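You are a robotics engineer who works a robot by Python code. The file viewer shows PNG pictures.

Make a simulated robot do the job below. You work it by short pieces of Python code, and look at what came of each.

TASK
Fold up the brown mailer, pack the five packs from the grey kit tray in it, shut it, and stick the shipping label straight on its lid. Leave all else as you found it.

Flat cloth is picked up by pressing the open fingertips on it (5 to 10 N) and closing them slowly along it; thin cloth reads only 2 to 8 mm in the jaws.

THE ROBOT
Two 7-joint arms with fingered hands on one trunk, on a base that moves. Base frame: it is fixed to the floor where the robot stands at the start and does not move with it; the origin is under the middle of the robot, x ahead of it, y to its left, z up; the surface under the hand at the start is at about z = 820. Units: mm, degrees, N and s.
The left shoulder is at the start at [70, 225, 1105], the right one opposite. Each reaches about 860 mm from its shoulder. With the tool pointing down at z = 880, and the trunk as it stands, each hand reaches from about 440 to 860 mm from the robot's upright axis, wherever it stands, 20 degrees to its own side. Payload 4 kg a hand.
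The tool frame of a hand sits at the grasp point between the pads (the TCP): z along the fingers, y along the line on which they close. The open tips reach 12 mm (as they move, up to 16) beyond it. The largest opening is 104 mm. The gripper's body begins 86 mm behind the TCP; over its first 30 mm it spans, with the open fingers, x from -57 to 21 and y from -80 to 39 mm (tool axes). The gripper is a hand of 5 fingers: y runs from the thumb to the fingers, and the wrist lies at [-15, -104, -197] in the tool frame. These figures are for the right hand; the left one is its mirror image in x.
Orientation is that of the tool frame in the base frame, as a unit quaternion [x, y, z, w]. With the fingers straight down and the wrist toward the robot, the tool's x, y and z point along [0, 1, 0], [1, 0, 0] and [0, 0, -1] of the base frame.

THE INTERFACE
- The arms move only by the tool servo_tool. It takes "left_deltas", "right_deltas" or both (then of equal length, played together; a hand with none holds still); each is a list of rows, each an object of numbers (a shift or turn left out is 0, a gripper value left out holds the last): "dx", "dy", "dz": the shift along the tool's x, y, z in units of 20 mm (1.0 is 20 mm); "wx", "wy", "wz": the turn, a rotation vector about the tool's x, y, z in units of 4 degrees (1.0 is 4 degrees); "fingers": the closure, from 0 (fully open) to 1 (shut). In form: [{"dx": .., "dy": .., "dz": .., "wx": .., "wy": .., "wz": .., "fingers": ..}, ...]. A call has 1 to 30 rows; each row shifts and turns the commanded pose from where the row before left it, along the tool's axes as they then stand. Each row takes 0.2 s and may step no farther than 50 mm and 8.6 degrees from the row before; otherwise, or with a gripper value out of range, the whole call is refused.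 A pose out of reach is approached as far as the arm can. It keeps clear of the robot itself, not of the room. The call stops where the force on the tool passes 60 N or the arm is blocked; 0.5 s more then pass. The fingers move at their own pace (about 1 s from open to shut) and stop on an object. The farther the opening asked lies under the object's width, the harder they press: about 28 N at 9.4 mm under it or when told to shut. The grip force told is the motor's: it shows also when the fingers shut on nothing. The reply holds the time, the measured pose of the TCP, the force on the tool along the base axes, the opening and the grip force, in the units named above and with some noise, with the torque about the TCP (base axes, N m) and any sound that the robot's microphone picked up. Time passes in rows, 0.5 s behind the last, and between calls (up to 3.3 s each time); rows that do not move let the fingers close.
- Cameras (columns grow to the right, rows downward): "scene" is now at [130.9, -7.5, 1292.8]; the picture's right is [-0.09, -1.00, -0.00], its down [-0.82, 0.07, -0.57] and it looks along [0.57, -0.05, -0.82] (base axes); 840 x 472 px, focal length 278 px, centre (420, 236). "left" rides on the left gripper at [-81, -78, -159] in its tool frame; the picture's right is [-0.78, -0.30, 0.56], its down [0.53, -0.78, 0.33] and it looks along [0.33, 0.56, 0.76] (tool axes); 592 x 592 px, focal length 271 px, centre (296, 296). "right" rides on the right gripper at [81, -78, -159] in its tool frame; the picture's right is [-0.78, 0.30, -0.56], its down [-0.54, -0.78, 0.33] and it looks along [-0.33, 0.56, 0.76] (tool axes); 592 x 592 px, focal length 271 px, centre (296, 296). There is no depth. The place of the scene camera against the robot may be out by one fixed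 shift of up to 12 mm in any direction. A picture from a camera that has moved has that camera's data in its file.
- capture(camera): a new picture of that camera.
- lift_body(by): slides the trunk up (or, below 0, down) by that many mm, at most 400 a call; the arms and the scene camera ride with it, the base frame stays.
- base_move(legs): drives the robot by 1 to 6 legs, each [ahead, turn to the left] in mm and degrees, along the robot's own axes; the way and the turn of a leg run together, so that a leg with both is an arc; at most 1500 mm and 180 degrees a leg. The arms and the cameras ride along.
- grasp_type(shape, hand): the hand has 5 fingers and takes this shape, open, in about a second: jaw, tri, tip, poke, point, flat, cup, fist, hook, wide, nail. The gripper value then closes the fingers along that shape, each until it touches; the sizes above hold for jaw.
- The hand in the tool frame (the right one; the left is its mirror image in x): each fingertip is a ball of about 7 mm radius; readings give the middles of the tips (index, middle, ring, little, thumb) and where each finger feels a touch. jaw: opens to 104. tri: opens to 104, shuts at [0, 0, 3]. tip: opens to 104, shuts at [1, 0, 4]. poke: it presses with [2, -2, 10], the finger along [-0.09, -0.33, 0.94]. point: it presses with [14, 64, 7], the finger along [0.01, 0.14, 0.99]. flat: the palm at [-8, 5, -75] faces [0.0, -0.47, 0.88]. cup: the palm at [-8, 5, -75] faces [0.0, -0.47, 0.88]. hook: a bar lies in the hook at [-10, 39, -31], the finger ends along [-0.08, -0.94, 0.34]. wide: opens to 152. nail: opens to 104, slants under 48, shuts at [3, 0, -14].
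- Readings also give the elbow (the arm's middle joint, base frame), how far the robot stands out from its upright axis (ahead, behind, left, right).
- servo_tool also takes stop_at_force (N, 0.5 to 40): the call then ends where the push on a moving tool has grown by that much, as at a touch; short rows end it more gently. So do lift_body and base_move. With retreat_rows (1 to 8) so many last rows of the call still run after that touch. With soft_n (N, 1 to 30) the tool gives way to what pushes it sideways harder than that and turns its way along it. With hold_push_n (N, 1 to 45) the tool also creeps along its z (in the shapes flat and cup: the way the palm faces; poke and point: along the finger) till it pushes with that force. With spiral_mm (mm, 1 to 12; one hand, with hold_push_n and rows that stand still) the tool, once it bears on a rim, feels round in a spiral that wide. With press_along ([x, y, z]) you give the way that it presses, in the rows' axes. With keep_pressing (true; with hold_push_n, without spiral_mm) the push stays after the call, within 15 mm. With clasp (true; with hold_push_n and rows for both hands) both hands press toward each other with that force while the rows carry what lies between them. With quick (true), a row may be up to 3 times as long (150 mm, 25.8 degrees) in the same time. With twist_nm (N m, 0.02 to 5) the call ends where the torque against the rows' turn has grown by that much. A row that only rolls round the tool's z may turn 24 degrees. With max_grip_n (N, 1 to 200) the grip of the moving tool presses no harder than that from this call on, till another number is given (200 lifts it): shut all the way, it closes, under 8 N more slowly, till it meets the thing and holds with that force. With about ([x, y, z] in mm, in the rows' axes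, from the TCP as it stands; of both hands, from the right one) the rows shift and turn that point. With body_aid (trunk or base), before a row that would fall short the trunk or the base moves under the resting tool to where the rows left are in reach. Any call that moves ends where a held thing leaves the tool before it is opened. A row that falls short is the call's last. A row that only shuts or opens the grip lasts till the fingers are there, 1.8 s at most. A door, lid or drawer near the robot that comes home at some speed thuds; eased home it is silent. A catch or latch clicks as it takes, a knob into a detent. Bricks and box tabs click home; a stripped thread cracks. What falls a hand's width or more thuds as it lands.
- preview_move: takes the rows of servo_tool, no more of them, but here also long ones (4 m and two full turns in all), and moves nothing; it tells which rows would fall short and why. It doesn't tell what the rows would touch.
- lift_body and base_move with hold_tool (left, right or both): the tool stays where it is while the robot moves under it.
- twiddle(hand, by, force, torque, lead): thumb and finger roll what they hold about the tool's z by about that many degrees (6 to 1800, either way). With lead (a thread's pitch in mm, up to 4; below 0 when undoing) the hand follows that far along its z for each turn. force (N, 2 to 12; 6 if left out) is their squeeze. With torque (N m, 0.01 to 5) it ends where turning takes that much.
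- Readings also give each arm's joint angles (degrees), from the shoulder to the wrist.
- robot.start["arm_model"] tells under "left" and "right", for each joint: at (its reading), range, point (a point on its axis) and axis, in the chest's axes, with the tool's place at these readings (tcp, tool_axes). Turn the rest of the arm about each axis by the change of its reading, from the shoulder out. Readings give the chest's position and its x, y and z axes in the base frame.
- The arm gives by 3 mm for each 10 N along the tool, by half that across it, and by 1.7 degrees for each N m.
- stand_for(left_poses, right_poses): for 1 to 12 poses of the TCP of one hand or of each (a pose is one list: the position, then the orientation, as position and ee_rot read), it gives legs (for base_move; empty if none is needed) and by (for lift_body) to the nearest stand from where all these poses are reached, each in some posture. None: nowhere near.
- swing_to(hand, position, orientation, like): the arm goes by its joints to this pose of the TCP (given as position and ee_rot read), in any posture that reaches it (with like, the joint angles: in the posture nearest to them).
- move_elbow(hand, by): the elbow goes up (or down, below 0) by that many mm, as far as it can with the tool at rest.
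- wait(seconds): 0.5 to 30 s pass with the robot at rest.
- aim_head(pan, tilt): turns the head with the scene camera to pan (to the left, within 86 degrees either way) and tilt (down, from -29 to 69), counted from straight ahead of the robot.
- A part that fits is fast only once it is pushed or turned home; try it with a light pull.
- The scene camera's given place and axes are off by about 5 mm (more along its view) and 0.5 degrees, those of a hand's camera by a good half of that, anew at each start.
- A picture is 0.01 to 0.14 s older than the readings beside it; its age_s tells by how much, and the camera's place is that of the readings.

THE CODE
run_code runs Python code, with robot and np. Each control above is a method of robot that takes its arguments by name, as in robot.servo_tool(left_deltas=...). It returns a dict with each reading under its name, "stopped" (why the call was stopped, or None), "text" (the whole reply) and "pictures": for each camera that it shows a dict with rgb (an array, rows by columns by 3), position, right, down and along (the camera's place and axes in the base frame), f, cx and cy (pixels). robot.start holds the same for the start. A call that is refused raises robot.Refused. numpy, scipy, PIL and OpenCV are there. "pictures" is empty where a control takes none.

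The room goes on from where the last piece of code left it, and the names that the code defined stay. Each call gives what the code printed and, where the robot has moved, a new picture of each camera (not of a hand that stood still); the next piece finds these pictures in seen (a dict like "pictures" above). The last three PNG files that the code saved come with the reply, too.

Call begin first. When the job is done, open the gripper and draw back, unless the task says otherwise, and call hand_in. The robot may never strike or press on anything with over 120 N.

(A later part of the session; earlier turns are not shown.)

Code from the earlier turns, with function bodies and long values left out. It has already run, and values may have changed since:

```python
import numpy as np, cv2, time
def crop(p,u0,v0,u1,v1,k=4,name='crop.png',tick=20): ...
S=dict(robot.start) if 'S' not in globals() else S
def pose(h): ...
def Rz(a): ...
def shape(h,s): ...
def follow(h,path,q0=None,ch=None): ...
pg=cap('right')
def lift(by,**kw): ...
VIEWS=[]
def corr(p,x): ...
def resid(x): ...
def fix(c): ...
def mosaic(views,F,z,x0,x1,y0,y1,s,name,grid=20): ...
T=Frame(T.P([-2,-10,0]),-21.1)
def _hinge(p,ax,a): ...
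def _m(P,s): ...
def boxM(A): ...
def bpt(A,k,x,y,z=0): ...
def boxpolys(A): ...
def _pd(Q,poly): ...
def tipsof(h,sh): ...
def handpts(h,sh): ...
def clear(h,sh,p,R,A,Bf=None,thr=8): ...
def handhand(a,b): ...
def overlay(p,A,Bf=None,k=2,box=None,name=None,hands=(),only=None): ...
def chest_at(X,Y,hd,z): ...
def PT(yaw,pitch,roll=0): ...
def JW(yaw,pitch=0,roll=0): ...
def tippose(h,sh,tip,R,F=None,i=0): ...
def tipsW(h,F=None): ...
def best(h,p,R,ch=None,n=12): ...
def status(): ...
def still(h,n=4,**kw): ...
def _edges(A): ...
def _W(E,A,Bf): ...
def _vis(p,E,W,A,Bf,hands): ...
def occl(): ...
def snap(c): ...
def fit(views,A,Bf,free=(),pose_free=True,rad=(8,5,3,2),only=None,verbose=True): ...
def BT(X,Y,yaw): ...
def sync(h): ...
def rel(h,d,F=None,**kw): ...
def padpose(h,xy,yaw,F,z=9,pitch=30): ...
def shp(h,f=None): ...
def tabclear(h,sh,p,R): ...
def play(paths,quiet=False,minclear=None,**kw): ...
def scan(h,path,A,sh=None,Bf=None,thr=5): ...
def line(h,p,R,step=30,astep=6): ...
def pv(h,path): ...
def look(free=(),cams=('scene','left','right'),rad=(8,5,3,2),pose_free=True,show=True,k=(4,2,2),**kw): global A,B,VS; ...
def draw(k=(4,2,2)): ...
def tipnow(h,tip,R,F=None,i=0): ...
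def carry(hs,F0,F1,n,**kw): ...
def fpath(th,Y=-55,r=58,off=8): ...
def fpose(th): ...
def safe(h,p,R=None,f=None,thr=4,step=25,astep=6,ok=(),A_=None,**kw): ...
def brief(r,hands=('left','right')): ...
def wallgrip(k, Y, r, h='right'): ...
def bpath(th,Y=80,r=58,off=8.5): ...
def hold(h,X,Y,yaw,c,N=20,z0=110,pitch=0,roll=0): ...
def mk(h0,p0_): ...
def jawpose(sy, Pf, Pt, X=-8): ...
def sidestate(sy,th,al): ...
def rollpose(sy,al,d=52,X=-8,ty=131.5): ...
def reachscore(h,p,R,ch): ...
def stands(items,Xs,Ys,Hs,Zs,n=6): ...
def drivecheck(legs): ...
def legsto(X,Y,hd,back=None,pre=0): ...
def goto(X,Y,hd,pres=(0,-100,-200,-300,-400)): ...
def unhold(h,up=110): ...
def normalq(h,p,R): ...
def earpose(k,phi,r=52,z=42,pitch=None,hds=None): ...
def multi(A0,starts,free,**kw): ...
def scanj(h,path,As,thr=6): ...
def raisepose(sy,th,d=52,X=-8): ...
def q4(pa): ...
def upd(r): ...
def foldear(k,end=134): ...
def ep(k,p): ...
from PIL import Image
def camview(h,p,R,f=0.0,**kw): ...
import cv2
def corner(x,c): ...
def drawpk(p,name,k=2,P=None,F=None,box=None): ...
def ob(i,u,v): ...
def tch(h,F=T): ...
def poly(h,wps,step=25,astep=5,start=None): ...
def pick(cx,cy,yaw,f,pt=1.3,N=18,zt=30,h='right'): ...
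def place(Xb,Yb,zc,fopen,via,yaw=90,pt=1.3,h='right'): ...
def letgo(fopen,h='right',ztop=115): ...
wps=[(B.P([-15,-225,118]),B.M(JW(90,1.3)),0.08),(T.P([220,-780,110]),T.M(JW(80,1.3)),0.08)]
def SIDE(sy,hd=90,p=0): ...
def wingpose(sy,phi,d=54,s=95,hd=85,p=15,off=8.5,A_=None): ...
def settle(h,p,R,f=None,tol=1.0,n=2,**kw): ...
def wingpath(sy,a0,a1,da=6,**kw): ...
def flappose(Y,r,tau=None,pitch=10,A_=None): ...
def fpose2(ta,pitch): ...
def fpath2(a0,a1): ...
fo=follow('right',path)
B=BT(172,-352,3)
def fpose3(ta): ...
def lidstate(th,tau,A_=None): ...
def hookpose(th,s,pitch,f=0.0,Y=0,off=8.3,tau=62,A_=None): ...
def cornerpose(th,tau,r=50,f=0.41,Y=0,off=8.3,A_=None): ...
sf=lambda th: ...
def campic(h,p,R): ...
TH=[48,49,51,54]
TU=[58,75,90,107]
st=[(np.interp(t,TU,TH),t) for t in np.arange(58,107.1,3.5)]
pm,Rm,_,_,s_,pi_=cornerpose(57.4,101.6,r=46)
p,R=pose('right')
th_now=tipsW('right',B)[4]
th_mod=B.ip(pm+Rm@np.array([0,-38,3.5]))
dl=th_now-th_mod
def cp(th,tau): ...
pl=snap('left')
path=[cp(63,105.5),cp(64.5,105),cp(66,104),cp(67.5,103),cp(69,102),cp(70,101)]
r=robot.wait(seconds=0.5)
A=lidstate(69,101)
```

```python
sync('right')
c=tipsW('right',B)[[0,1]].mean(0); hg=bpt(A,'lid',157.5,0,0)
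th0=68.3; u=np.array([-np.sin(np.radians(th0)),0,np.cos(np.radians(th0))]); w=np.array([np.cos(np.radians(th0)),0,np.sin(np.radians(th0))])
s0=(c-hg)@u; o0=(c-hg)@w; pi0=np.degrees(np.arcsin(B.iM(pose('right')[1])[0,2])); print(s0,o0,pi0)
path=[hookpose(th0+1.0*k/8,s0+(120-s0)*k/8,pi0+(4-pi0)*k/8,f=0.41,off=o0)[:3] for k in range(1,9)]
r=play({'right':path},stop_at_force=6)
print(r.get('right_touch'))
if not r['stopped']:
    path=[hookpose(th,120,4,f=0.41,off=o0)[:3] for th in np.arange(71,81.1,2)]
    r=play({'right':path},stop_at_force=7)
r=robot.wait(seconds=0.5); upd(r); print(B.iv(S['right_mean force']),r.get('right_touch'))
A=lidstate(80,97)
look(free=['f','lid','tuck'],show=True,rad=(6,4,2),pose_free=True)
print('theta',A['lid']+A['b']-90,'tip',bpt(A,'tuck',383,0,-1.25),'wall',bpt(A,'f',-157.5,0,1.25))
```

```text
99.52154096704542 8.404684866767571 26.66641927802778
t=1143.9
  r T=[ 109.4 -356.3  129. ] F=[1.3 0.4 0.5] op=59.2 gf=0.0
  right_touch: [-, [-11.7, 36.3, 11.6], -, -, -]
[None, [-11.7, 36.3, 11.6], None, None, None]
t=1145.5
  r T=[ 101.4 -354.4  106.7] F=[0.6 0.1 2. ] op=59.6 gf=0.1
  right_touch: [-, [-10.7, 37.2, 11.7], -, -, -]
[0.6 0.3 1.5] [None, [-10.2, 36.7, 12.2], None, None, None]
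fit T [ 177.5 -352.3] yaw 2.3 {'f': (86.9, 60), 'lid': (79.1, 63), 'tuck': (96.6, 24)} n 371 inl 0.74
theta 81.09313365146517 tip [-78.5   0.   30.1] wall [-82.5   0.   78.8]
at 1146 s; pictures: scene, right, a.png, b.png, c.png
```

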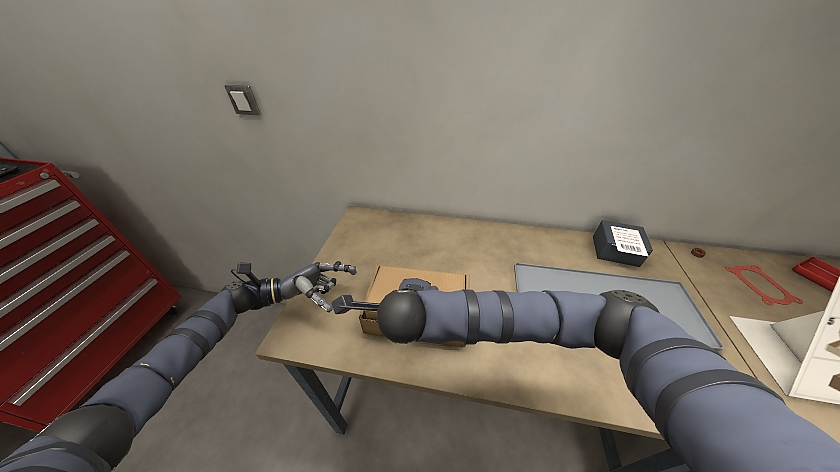

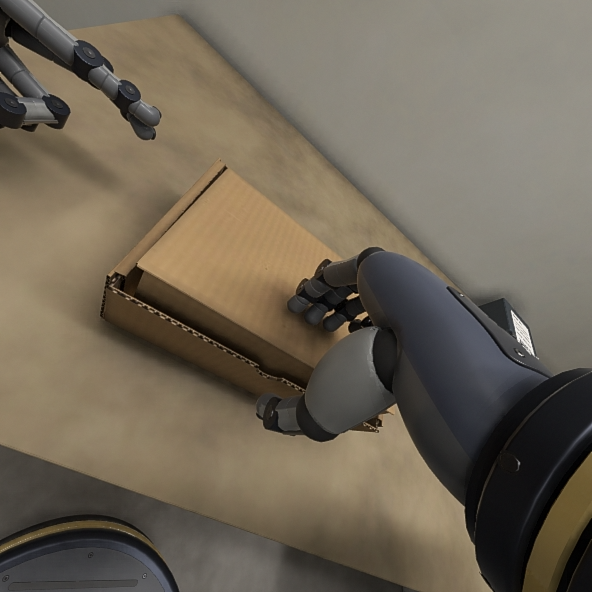

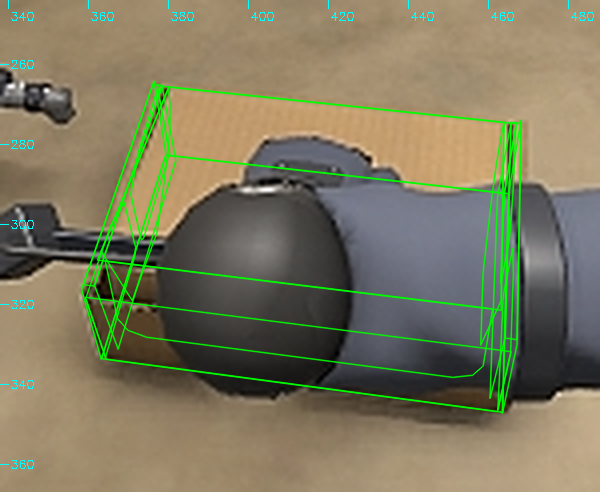

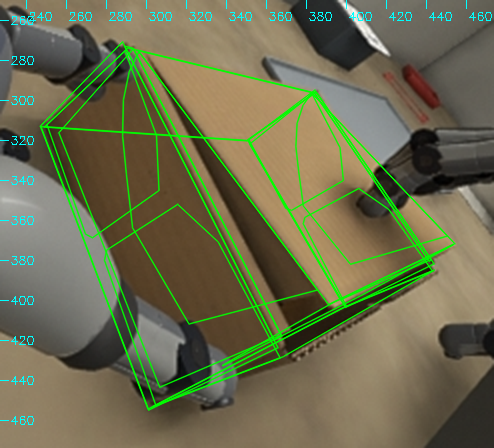

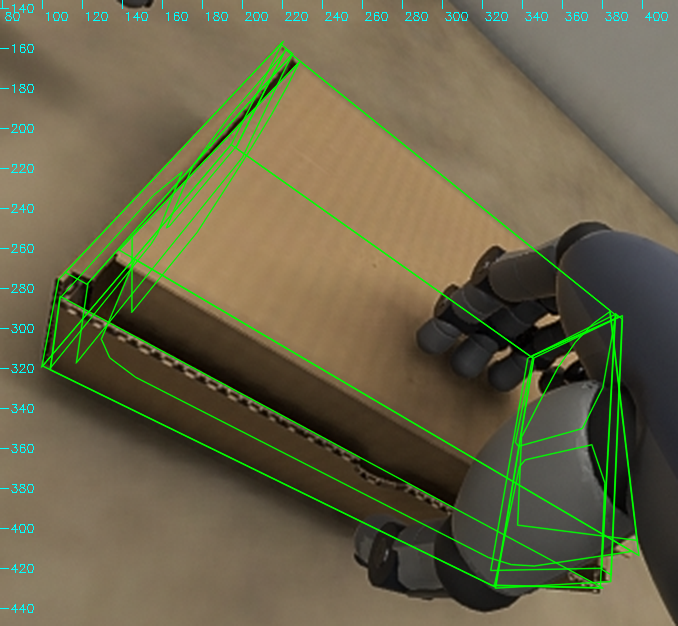

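```python
path=[hookpose(th,120,4,f=0.41,off=o0)[:3] for th in np.arange(82.5,93.1,1.5)]
r=play({'right':path},stop_at_force=6)
r=robot.wait(seconds=0.5); upd(r); print(B.iv(S['right_mean force']),r.get('right_touch'),tch('right',B))
A=lidstate(90,88)
look(free=['f','lid'],show=True,rad=(6,4,2),pose_free=True)
print('theta',A['lid']+A['b']-90)
```

```text
t=1150.5 STOP stopped in row 8 (right hand): the force on the tool changed by as much as was asked; the 
  r T=[  99.6 -356.4   85.1] F=[-0.1 -1.4  1.9] op=59.8 gf=0.0
  right_touch: [-, [-10.6, 36.6, 12.6], -, -, -]
[ 0.5 -0.7  3.2] [None, [-8.6, 37.2, 12.4], None, None, None] [None, [-39.8, -9.6, 75.6], None, None, None]
fit T [ 176.9 -352.4] yaw 2.4 {'f': (87.1, 65), 'lid': (90.6, 53)} n 377 inl 0.68
theta 92.6475293982769
at 1151 s; pictures: scene, right, a.png, b.png, c.png
```

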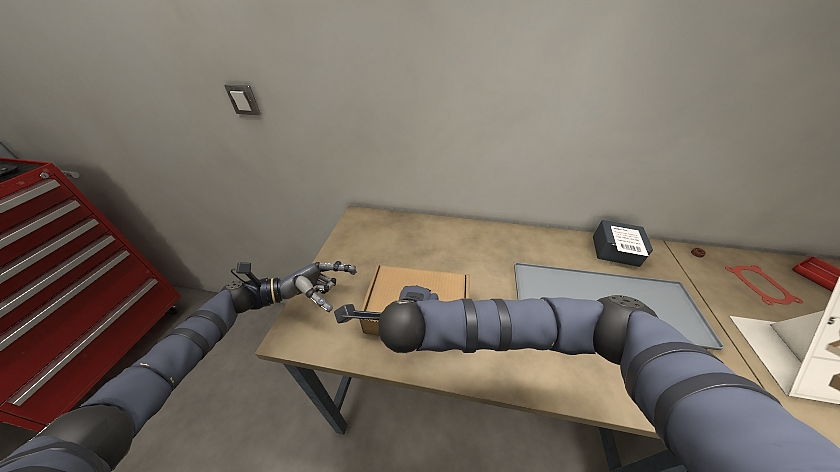

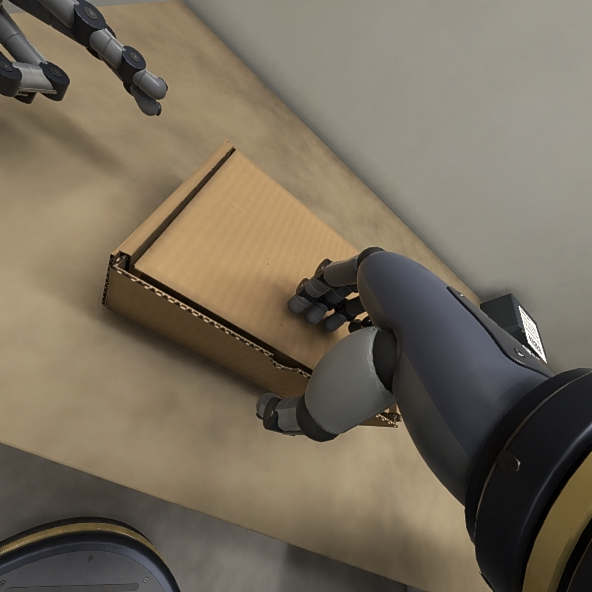

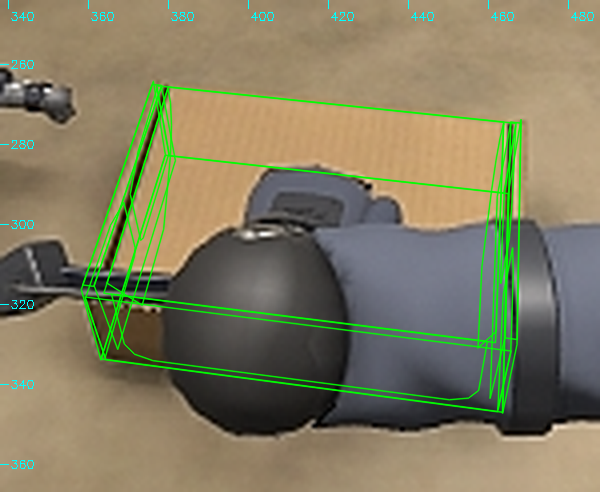

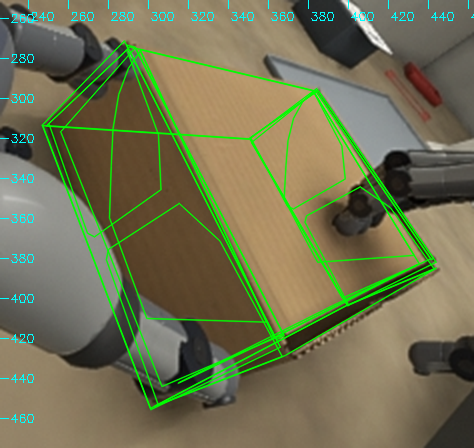

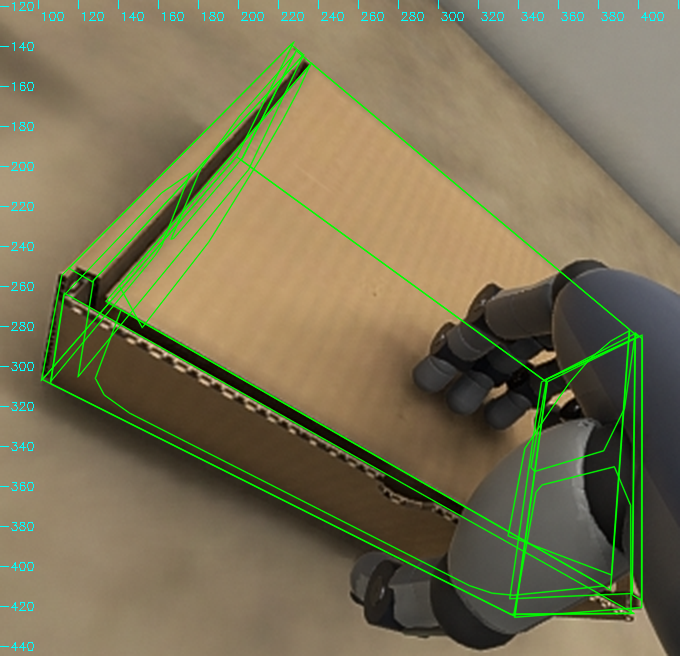

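```python
r=rel('right',[0,0,12],F=B,stop_at_force=10); print(r.get('right_touch'))
r=rel('right',[0,0,40],F=B); sync('right')
safe('right',B.P([-60,-200,190]),B.M(JW(30,15)),f=0.41)
r=robot.wait(seconds=3); upd(r)
look(free=['f','lid'],show=False,rad=(6,4,2),pose_free=True)
look(free=['f','b','lid'],show=True,rad=(3,2),pose_free=False)
print('theta',A['lid']+A['b']-90)
ps=snap('scene'); crop(ps,330,240,500,370,7,'a.png')
```

```text
t=1154.0
  r T=[  99.2 -356.9   94.4] F=[-0.3 -0.9  0.1] op=60.0 gf=0.1
None
t=1154.9
  r T=[  98.7 -354.2  135.3] F=[ 0.4  0.7 -0.5] op=60.0 gf=0.1
preview right OK
t=1157.8
  r T=[ 126.6 -553.4  191.8] F=[0.7 0.7 0.5] op=60.0 gf=0.1
fit T [ 176.8 -355.3] yaw 2.4 {'f': (87.3, 114), 'lid': (89.6, 66)} n 641 inl 0.79
fit T [ 176.8 -355.3] yaw 2.4 {'f': (87.3, 105), 'b': (92.8, 4), 'lid': (88.7, 51)} n 627 inl 0.83
theta 91.49334375824554
at 1165 s; pictures: scene, right, b.png, c.png, a.png
```

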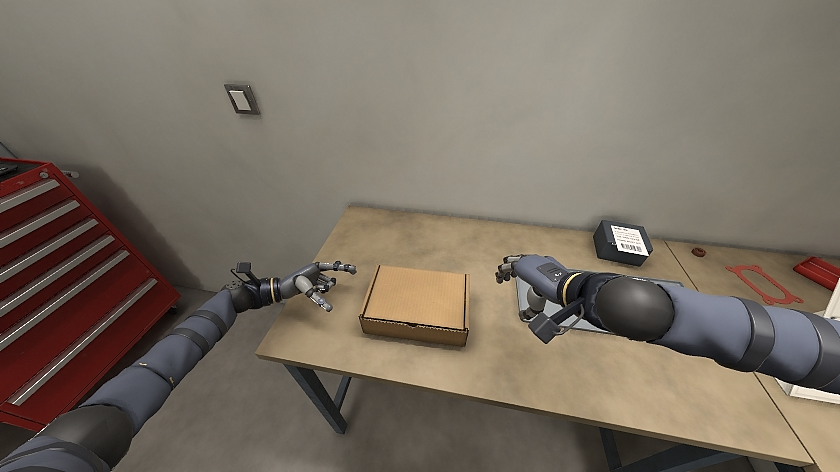

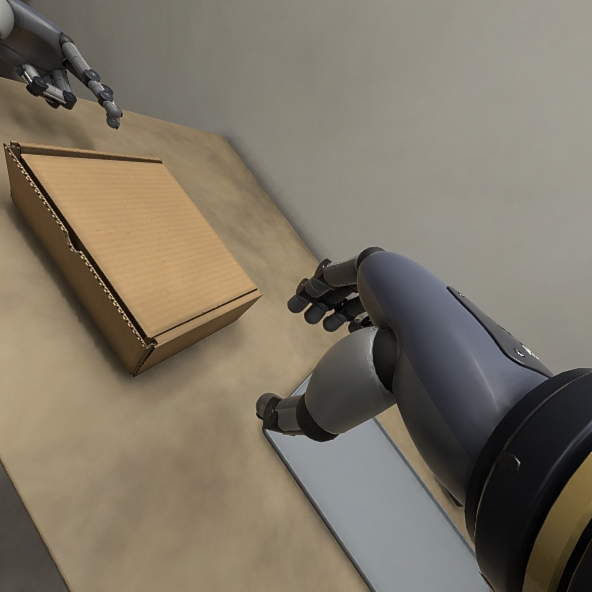

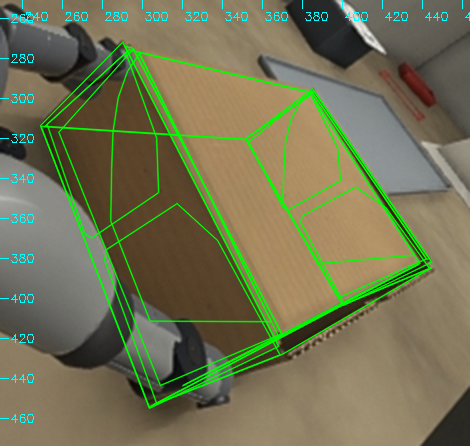

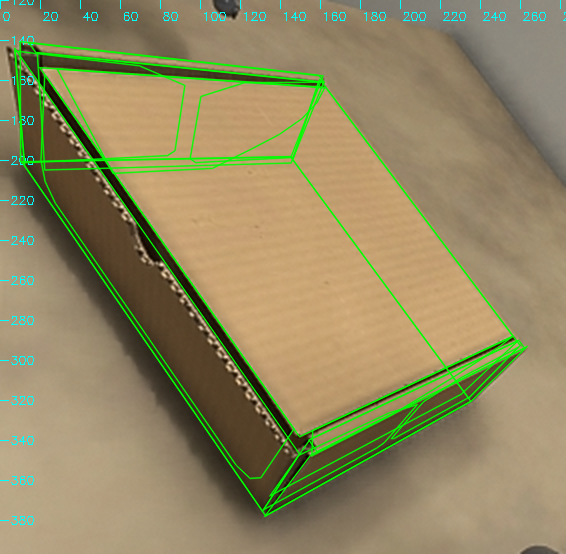

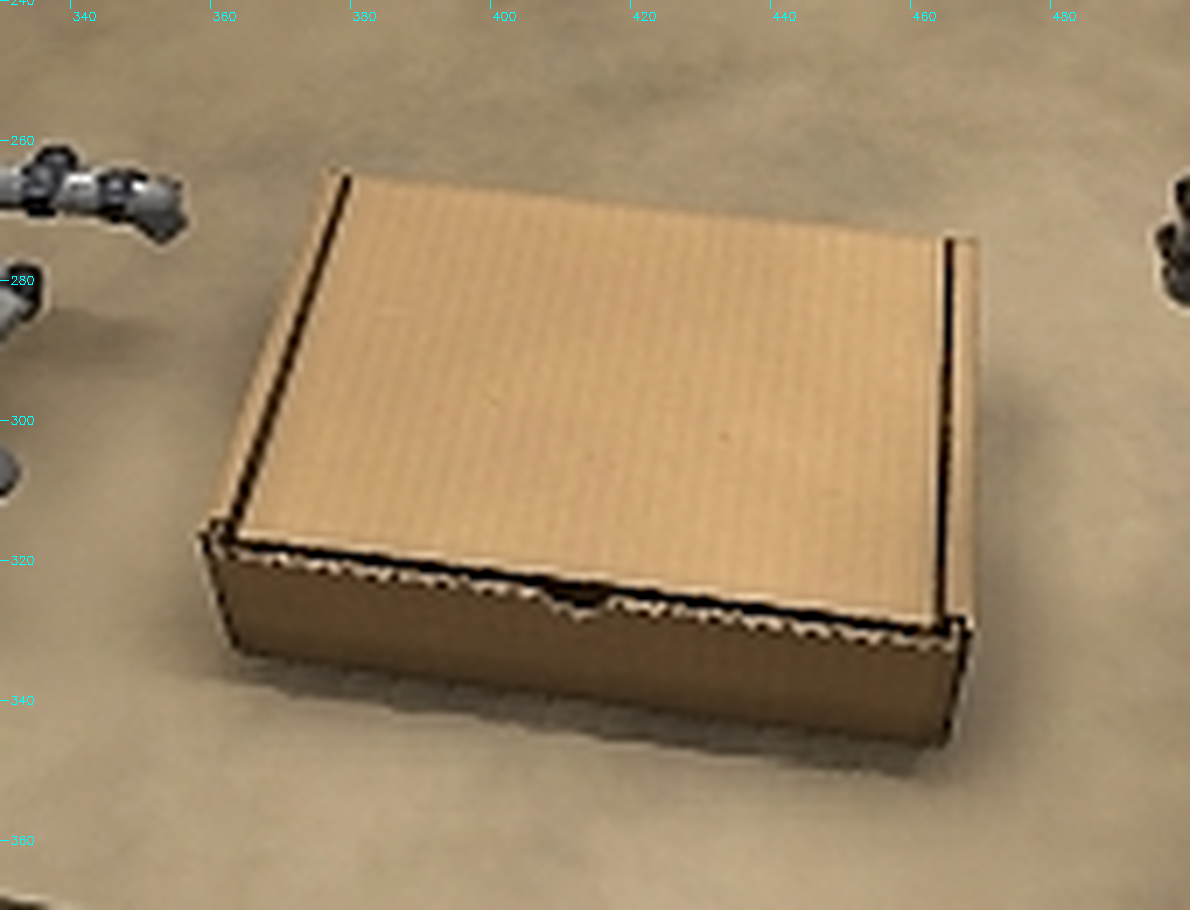

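```python
def thumbpose(c,pitch,f=0.41,yaw=0):
    R=JW(yaw,pitch); D=119-105*f
    return B.P(np.array(c)-R@np.array([0,-D/2,3.5])),B.M(R)
p,R=thumbpose([-105,-35,68],28,yaw=10)
print(clear('right',0.41,p,R,A,B,thr=15))
sync('right')
safe('right',p+np.array([0,0,45]),R,f=0.41)
safe('right',p,R,f=0.41,stop_at_force=3)
print(tipsW('right',B)[[0,1,4]])
for i in range(10):
    r=rel('right',[2.5 if i>1 else 5,0,0],F=B,quiet=True)
    r=robot.wait(seconds=0.5); upd(r); F_=B.iv(S['right_mean force'])
    print(tipsW('right',B)[4],F_,r.get('right_touch'))
    if F_[0]<-3.2: break
```

```text
[]
preview right OK
t=1169.6
  r T=[ 104.4 -388.4  132.3] F=[-0.8  0.1 -0.3] op=60.0 gf=0.1
preview right OK
t=1171.9
  r T=[ 104.5 -386.5   86.7] F=[-0.6 -0.4  0.6] op=60.0 gf=0.0
[[ -40.1  -16.1  100.9]
 [ -36.7  -32.9  101.7]
 [-105.1  -33.4   66.1]]
[-100.5  -34.3   66.7] [ 0.2 -0.2  0.1] None
[-95.2 -35.9  65.2] [ 0.1 -0.2 -0. ] None
[-93.1 -34.7  67.1] [0.2 0.  0.4] None
[-91.7 -37.1  65.8] [-0.6  0.   0.1] [None, None, None, None, [-1.3, -33.1, 5.9]]
[-87.6 -36.3  66.5] [-1.   0.2 -0.4] [None, None, None, None, [-0.4, -31.6, 6.4]]
[-85.7 -35.5  67.3] [-1.2  0.1 -0.4] [None, None, None, None, [-1.7, -33.0, 6.1]]
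[-86.3 -36.8  65.6] [-2.3  0.2 -0. ] [None, None, None, None, [-1.2, -34.3, 5.7]]
[-82.3 -36.1  67.8] [-2.9 -0.5  0.4] [None, None, None, None, [-0.4, -32.5, 5.4]]
[-77.9 -36.9  66.2] [-1.6 -0.2 -0.5] [None, None, None, None, [-1.3, -32.5, 5.2]]
[-76.4 -35.6  65.6] [-3.3 -0.7  0.6] [None, None, None, None, [-1.0, -34.3, 5.8]]
at 1183 s; pictures: scene, right
```

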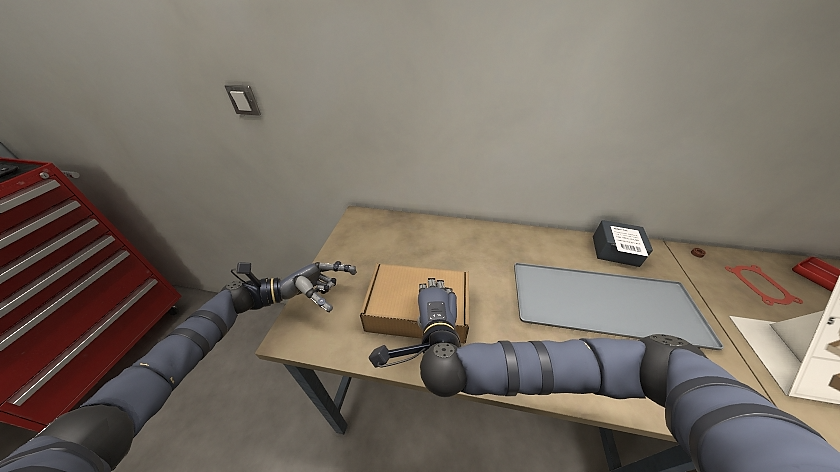

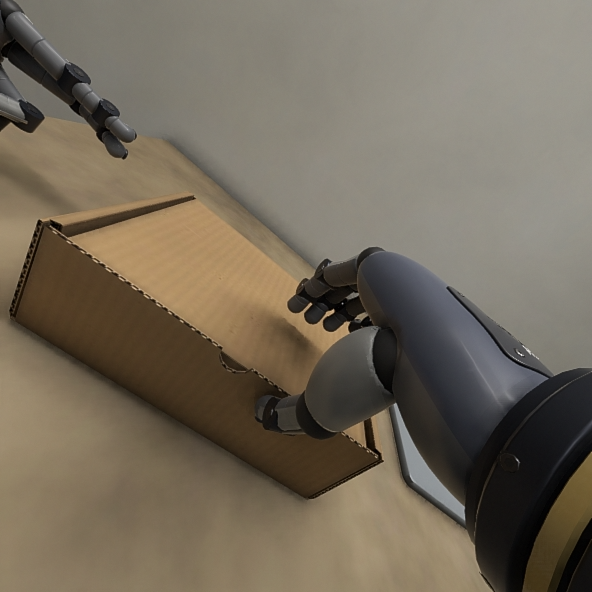

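```python
r=rel('right',[-20,0,0],F=B); sync('right')
r=rel('right',[0,0,50],F=B)
safe('right',B.P([-60,-200,190]),B.M(JW(30,15)),f=0.41)
r=robot.wait(seconds=2); upd(r)
A['f']=90; B=BT(183,-355,3)
look(free=['f','lid'],show=False,rad=(8,6,4,2),pose_free=True)
look(free=['f','b','lid'],show=True,rad=(3,2),pose_free=True)
print('theta',A['lid']+A['b']-90)
ps=snap('scene'); crop(ps,330,240,500,370,7,'a.png')
```

```text
t=1186.1
  r T=[ 114.6 -388.2   88.4] F=[0.  0.  0.6] op=59.8 gf=0.1
t=1187.5
  r T=[ 114.4 -388.4  135.9] F=[0.8 0.4 0.1] op=60.1 gf=0.1
preview right OK
t=1189.7
  r T=[ 125.8 -556.9  189.8] F=[-0.6 -0.7 -0.6] op=60.1 gf=0.0
fit T [ 186.5 -354.4] yaw 3.8 {'f': (88.3, 123), 'lid': (88.6, 69)} n 661 inl 0.84
fit T [ 186.6 -354.4] yaw 3.8 {'f': (88.0, 112), 'b': (93.6, 5), 'lid': (87.3, 55)} n 675 inl 0.85
theta 90.92362564069049
at 1196 s; pictures: scene, right, b.png, c.png, a.png
```

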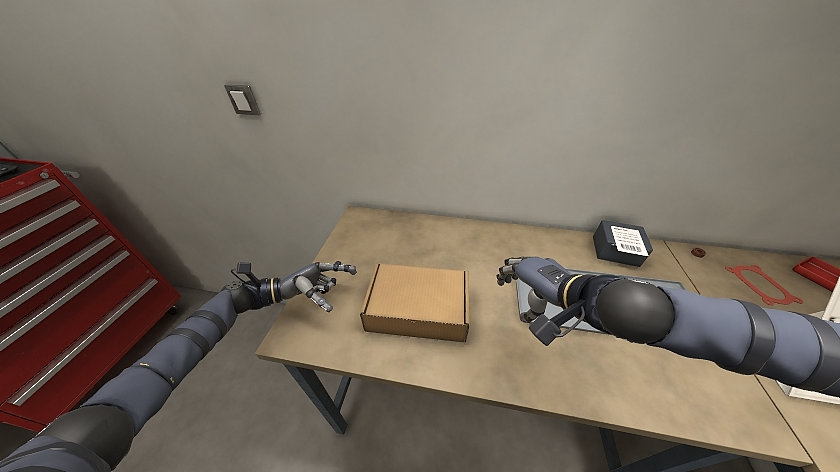

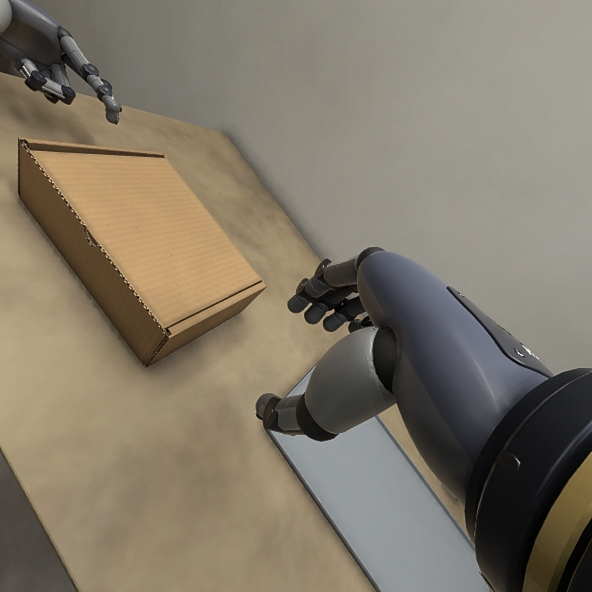

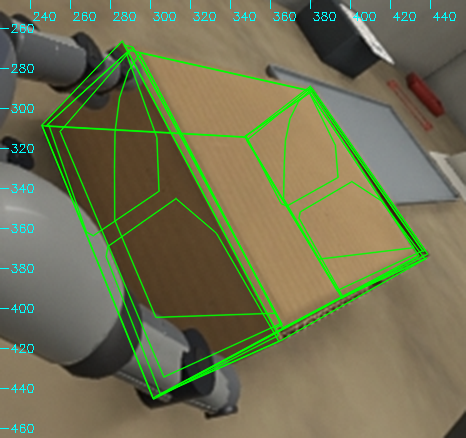

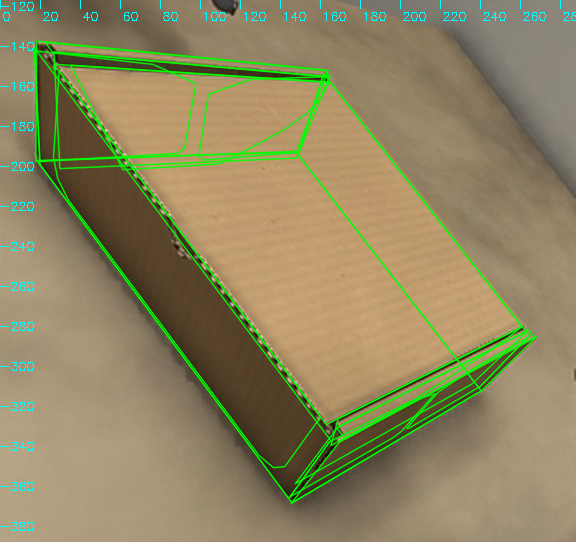

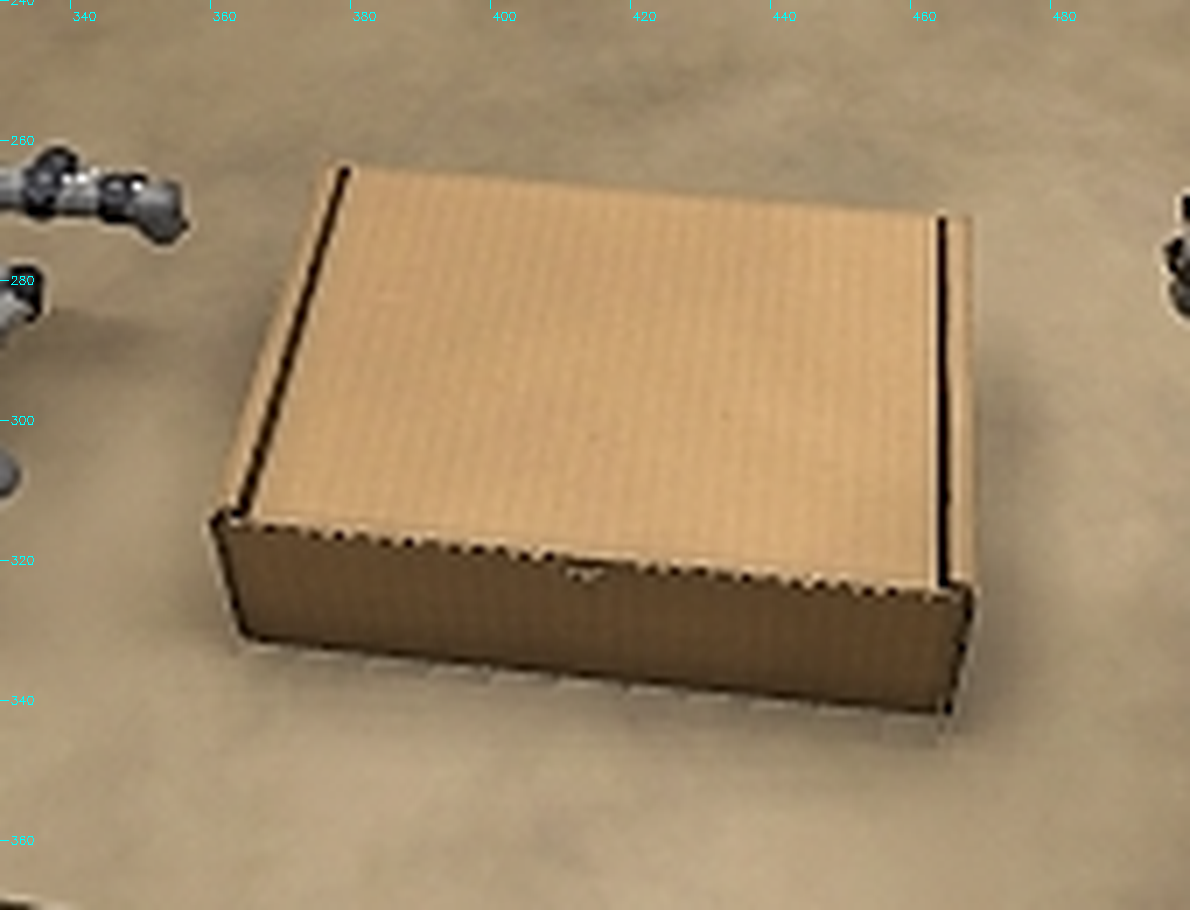

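```python
import os
print(sorted(os.listdir('.'))[:80])
for k,v in globals().items():
    if isinstance(v,dict) and 'rgb' in v and 'position' in v: print(k,np.round(T.ip(np.array(v['position']))),np.round(T.iv(np.array(v['along'])),2))
print(type(VIEWS), list(VIEWS.keys()) if isinstance(VIEWS,dict) else len(VIEWS))
```

```text
['.link', '.mark', '.new', '.shown', 'a.png', 'b.png', 'c.png', 'd.png', 'lib0.py', 'lib1.py', 'lib10.py', 'lib11.py', 'lib12.py', 'lib13.py', 'lib2.py', 'lib3.py', 'lib4.py', 'lib5.py', 'lib6.py', 'lib7.py', 'lib8.py', 'lib9.py', 'now.json', 'pics', 'printed.txt', 's.png']
PA [ -73. -557.  471.] [ 0.4  0.5 -0.8]
pl [ 89. -27. 206.] [ 0.5 -0.7 -0.5]
pr [-127. -328.  342.] [ 0.6 -0.2 -0.8]
pr2 [ -70. -703.  699.] [ 0.4 -0.7 -0.6]
q [  78. -531.  286.] [ 0.3  0.6 -0.8]
pg [   14. -1256.   479.] [ 0.7 -0.4 -0.5]
raw [ -69. -547.  480.] [ 0.6 -0.3 -0.8]
pc [-269. -715. -651.] [ 0.5  0.4 -0.8]
ps [-222. -436.  637.] [ 0.7  0.1 -0.7]
q0 [ 199. -759.  181.] [ 0.6 -0.3 -0.8]
q1 [ 199. -759.  181.] [ 0.6 -0.3 -0.8]
<class 'list'> 10
at 1196 s; pictures: none, as the robot has not moved
```

```python
Image.fromarray(pg['rgb']).resize((1184,1184),Image.LANCZOS).save('a.png')
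```

```text
at 1196 s; pictures: a.png
```

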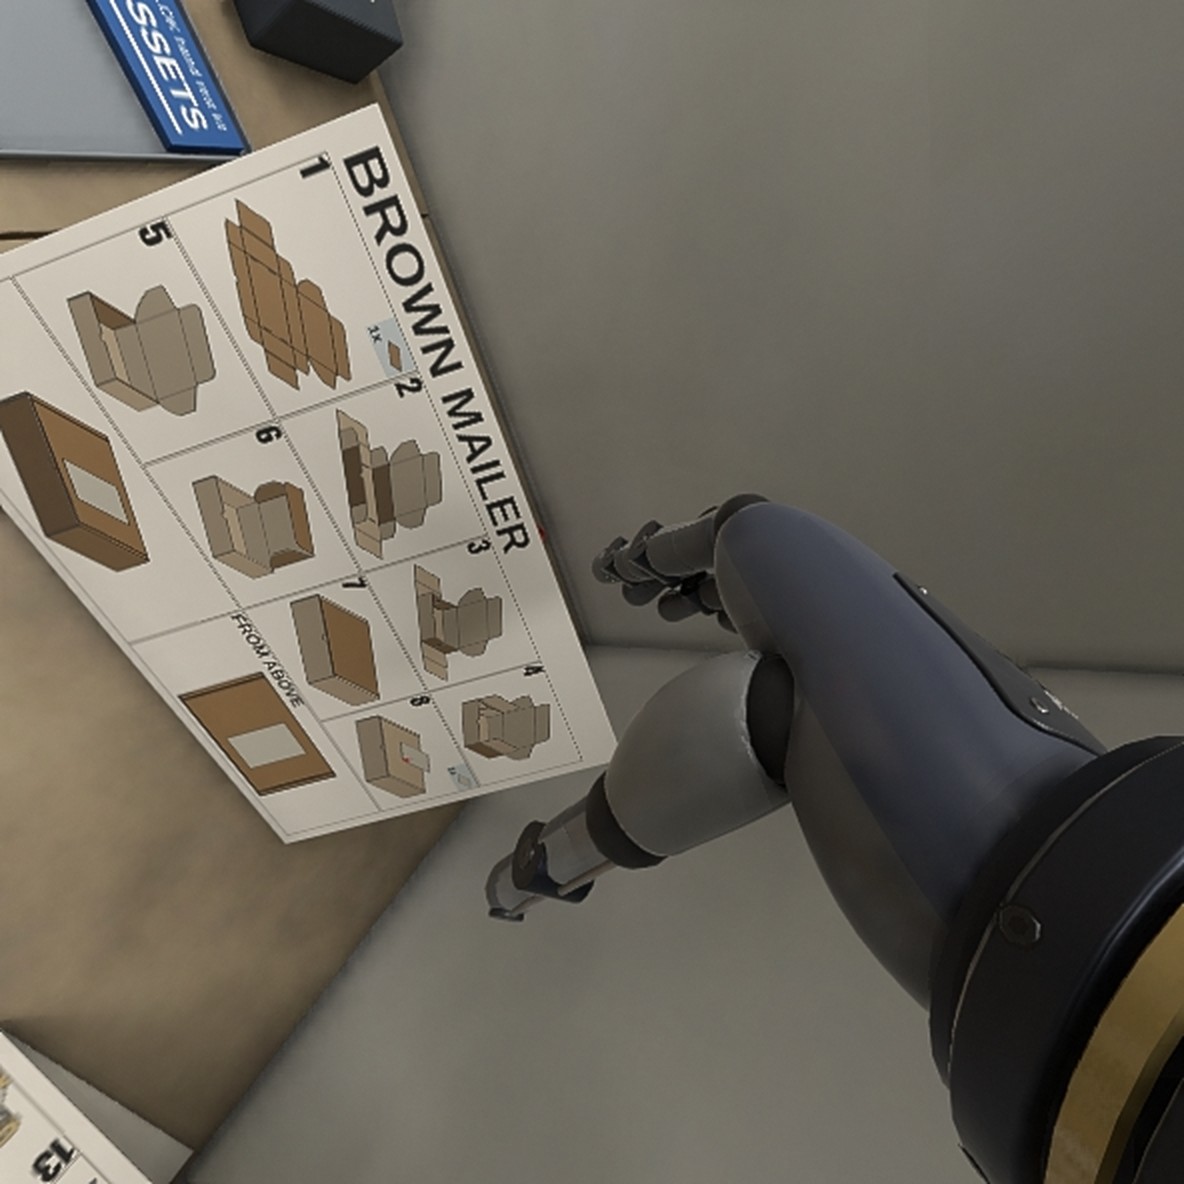

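```python
src=np.float32([[262,673],[335,776],[260,795],[179,695]]); dst=np.float32([[-125,81],[125,81],[125,-81],[-125,-81]])
H=cv2.getPerspectiveTransform(src,dst)
print(cv2.perspectiveTransform(np.float32([[[284,724],[305,754],[250,767],[228,738]]]),H))
dst2=np.float32([[100,100],[850,100],[850,586],[100,586]]); H2=cv2.getPerspectiveTransform(src/2,dst2)
im=cv2.warpPerspective(pg['rgb'],H2,(950,700),flags=cv2.INTER_CUBIC); Image.fromarray(im).save('a.png')
```

```text
[[[-15.5  56.7]
  [ 58.8  55.5]
  [ 56.5 -58.8]
  [-16.6 -56.9]]]
at 1196 s; pictures: a.png
```

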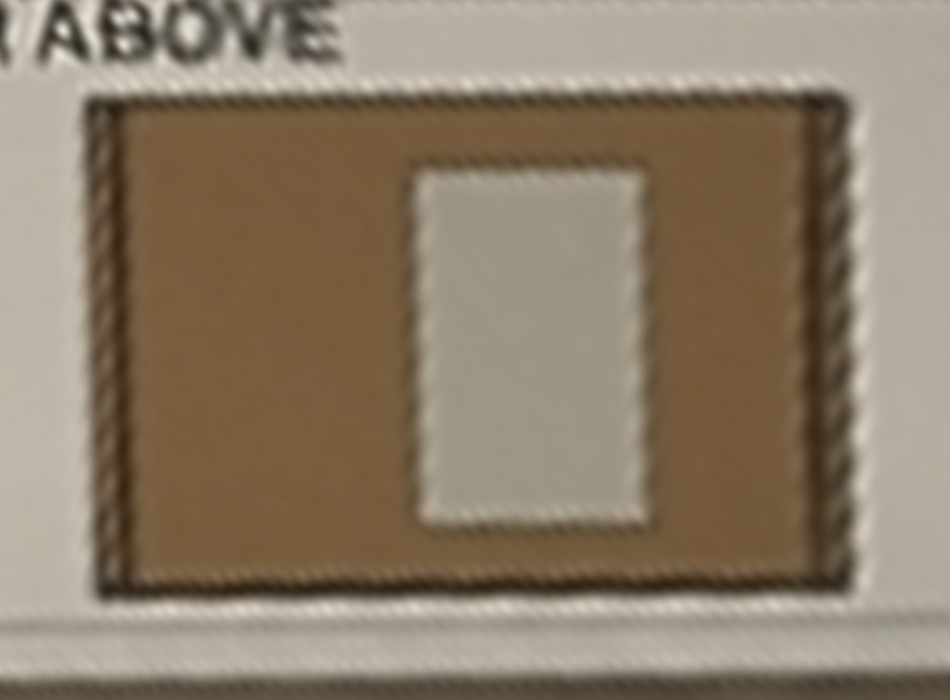

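```python
crop(pg,0,185,90,295,10,'a.png')
src=np.float32([[25,392],[75,531],[148,558],[108,432]]); dst=np.float32([[-81,125],[-81,-125],[81,-125],[81,125]])
H=cv2.getPerspectiveTransform(src,dst)
print(cv2.perspectiveTransform(np.float32([[[63,457],[118,487],[127,521],[76,494]]]),H))
crop(pg,140,290,250,410,9,'b.png')
```

```text
[[[-47.5  27. ]
  [ 61.8  13.5]
  [ 56.8 -56. ]
  [-47.4 -41.4]]]
at 1196 s; pictures: a.png, b.png
```

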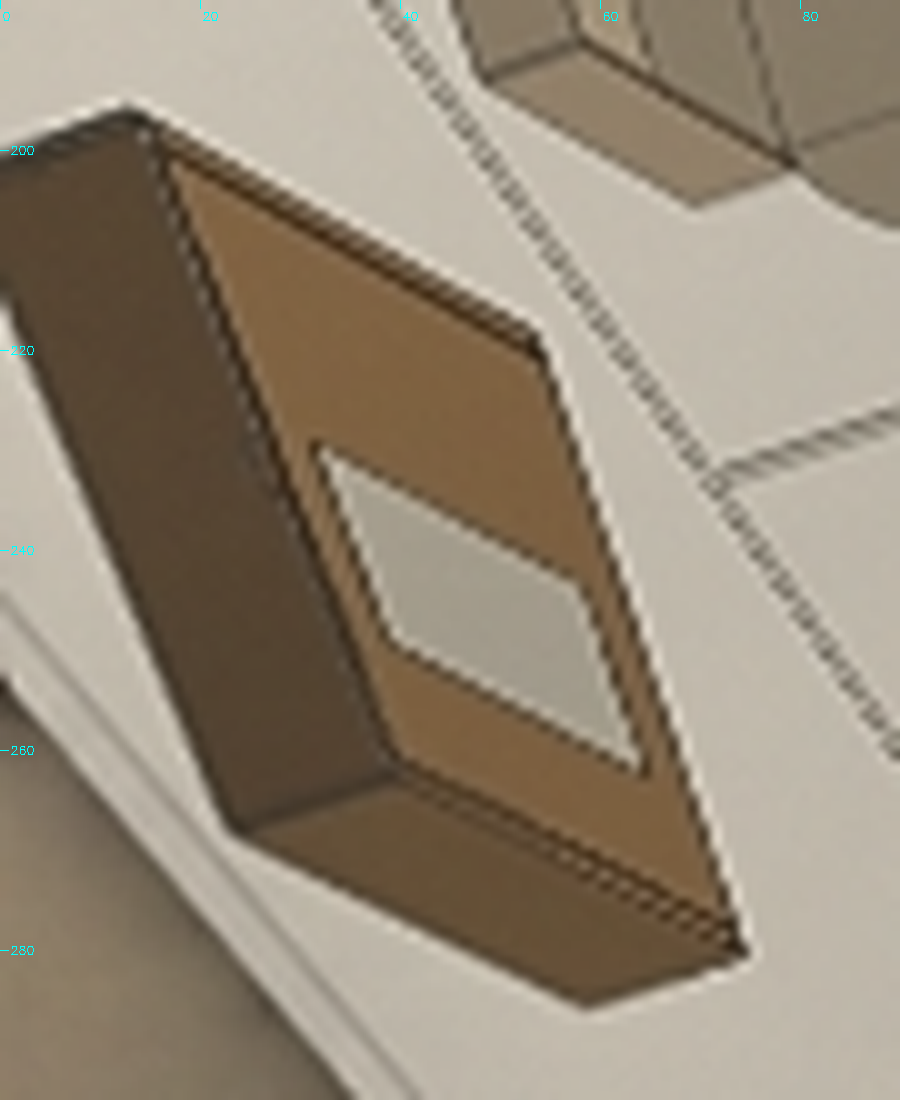

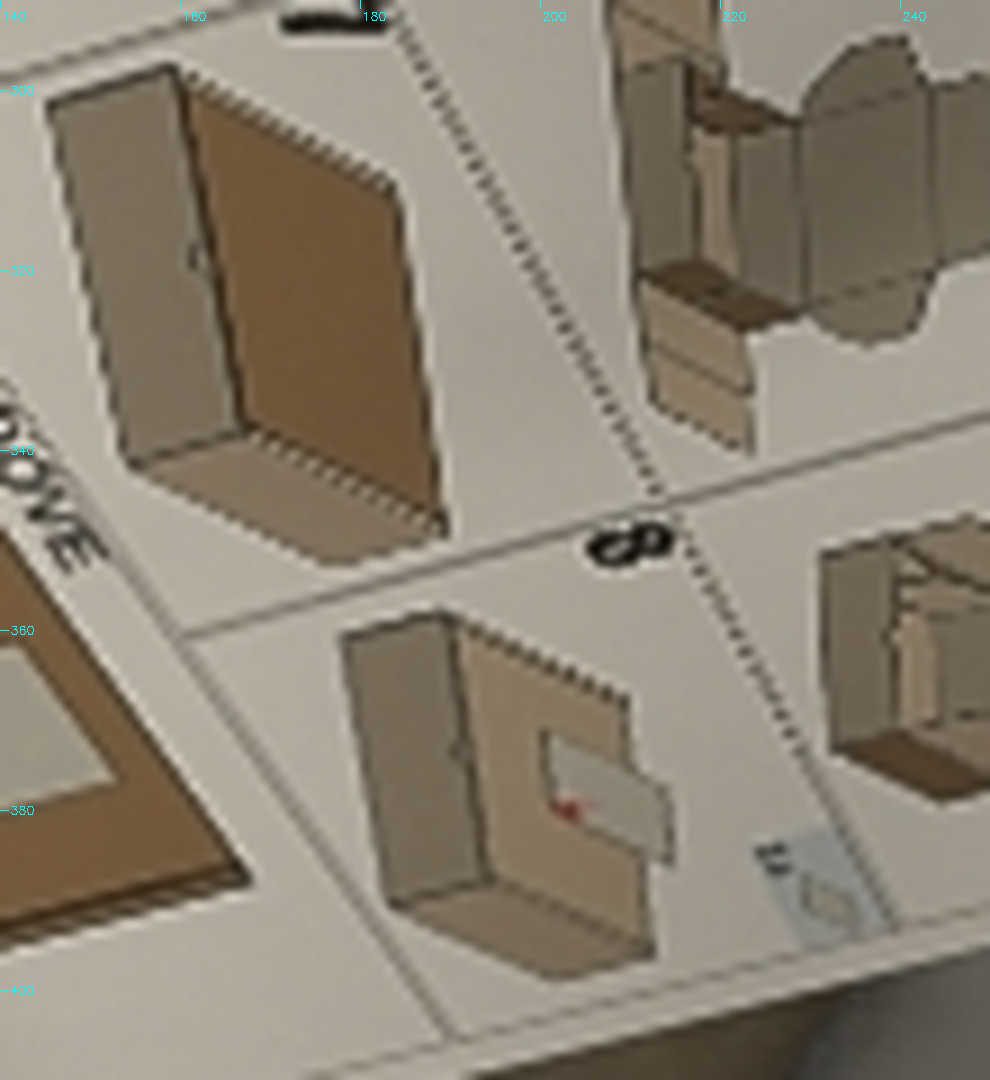

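```python
sync('left'); sync('right')
r=rel('left',[-20,50,120],F=B)
safe('left',B.P([-90,260,330]),B.M(JW(-30,15)),f=0.0)
safe('right',T.P([130,-680,330]),T.M(JW(10,25)),f=0.7)
shape('right','tri'); 
lift(-110); sync('left'); sync('right'); status()
LY=-7.3; ld=Rz(LY)@np.array([1.,0,0]); LE=np.array([428,-924.2,72.3])
def labpose(inn,dz=0,pitch=62,dy=0):
    R=JW(LY,pitch); c=LE+ld*inn+np.array([0,0,dz])+Rz(LY)@np.array([0,dy,0])
    return T.P(c-R@np.array([0,0,3.0])),T.M(R)
wps=[labpose(-90,70,50),labpose(-45,0),labpose(13,0),labpose(13,60),labpose(-120,110)]
path=poly('right',wps)
fo=follow('right',path[:len(path)]); print(fo[:3])
for w in wps: 
    fo=follow('right',poly('right',[wps[0],w])); print(fo[0].round(1),fo[1].round(),fo[2],T.ip(fo[3][3]),T.ip(fo[3][5]),tabclear('right',0.7,w[0],w[1]))
pv('right',wps)
```

```text
t=1200.3
  l T=[ 128.9 -122.9  213.5] F=[-0.4 -0.1 -0.8] op=96.9 gf=0.1
preview left OK
t=1203.7
  l T=[  77.8 -101.3  329.3] F=[ 0.3  0.2 -0.9] op=96.9 gf=0.1
preview right right hand would fall short: row 5, 6, 8 (row 5: joint 4 at its end (1 is at the shoulder); short by 23.0 mm and 3.0 degrees; the last pose is in reach with the trunk moved by -100.0 mm; with body_aid the robot looks for a place from which the rows are in reach)
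Traceback (most recent call last):
  File "code182", line 4, in <module>
    safe('right',T.P([130,-680,330]),T.M(JW(10,25)),f=0.7)
    ~~~~^^^^^^^^^^^^^^^^^^^^^^^^^^^^^^^^^^^^^^^^^^^^^^^^^^
  File "code34", line 9, in safe
    if not pv(h,pa): raise RuntimeError('out of reach')
                     ^^^^^^^^^^^^^^^^^^^^^^^^^^^^^^^^^^
RuntimeError: out of reach
at 1204 s; pictures: scene, left
```

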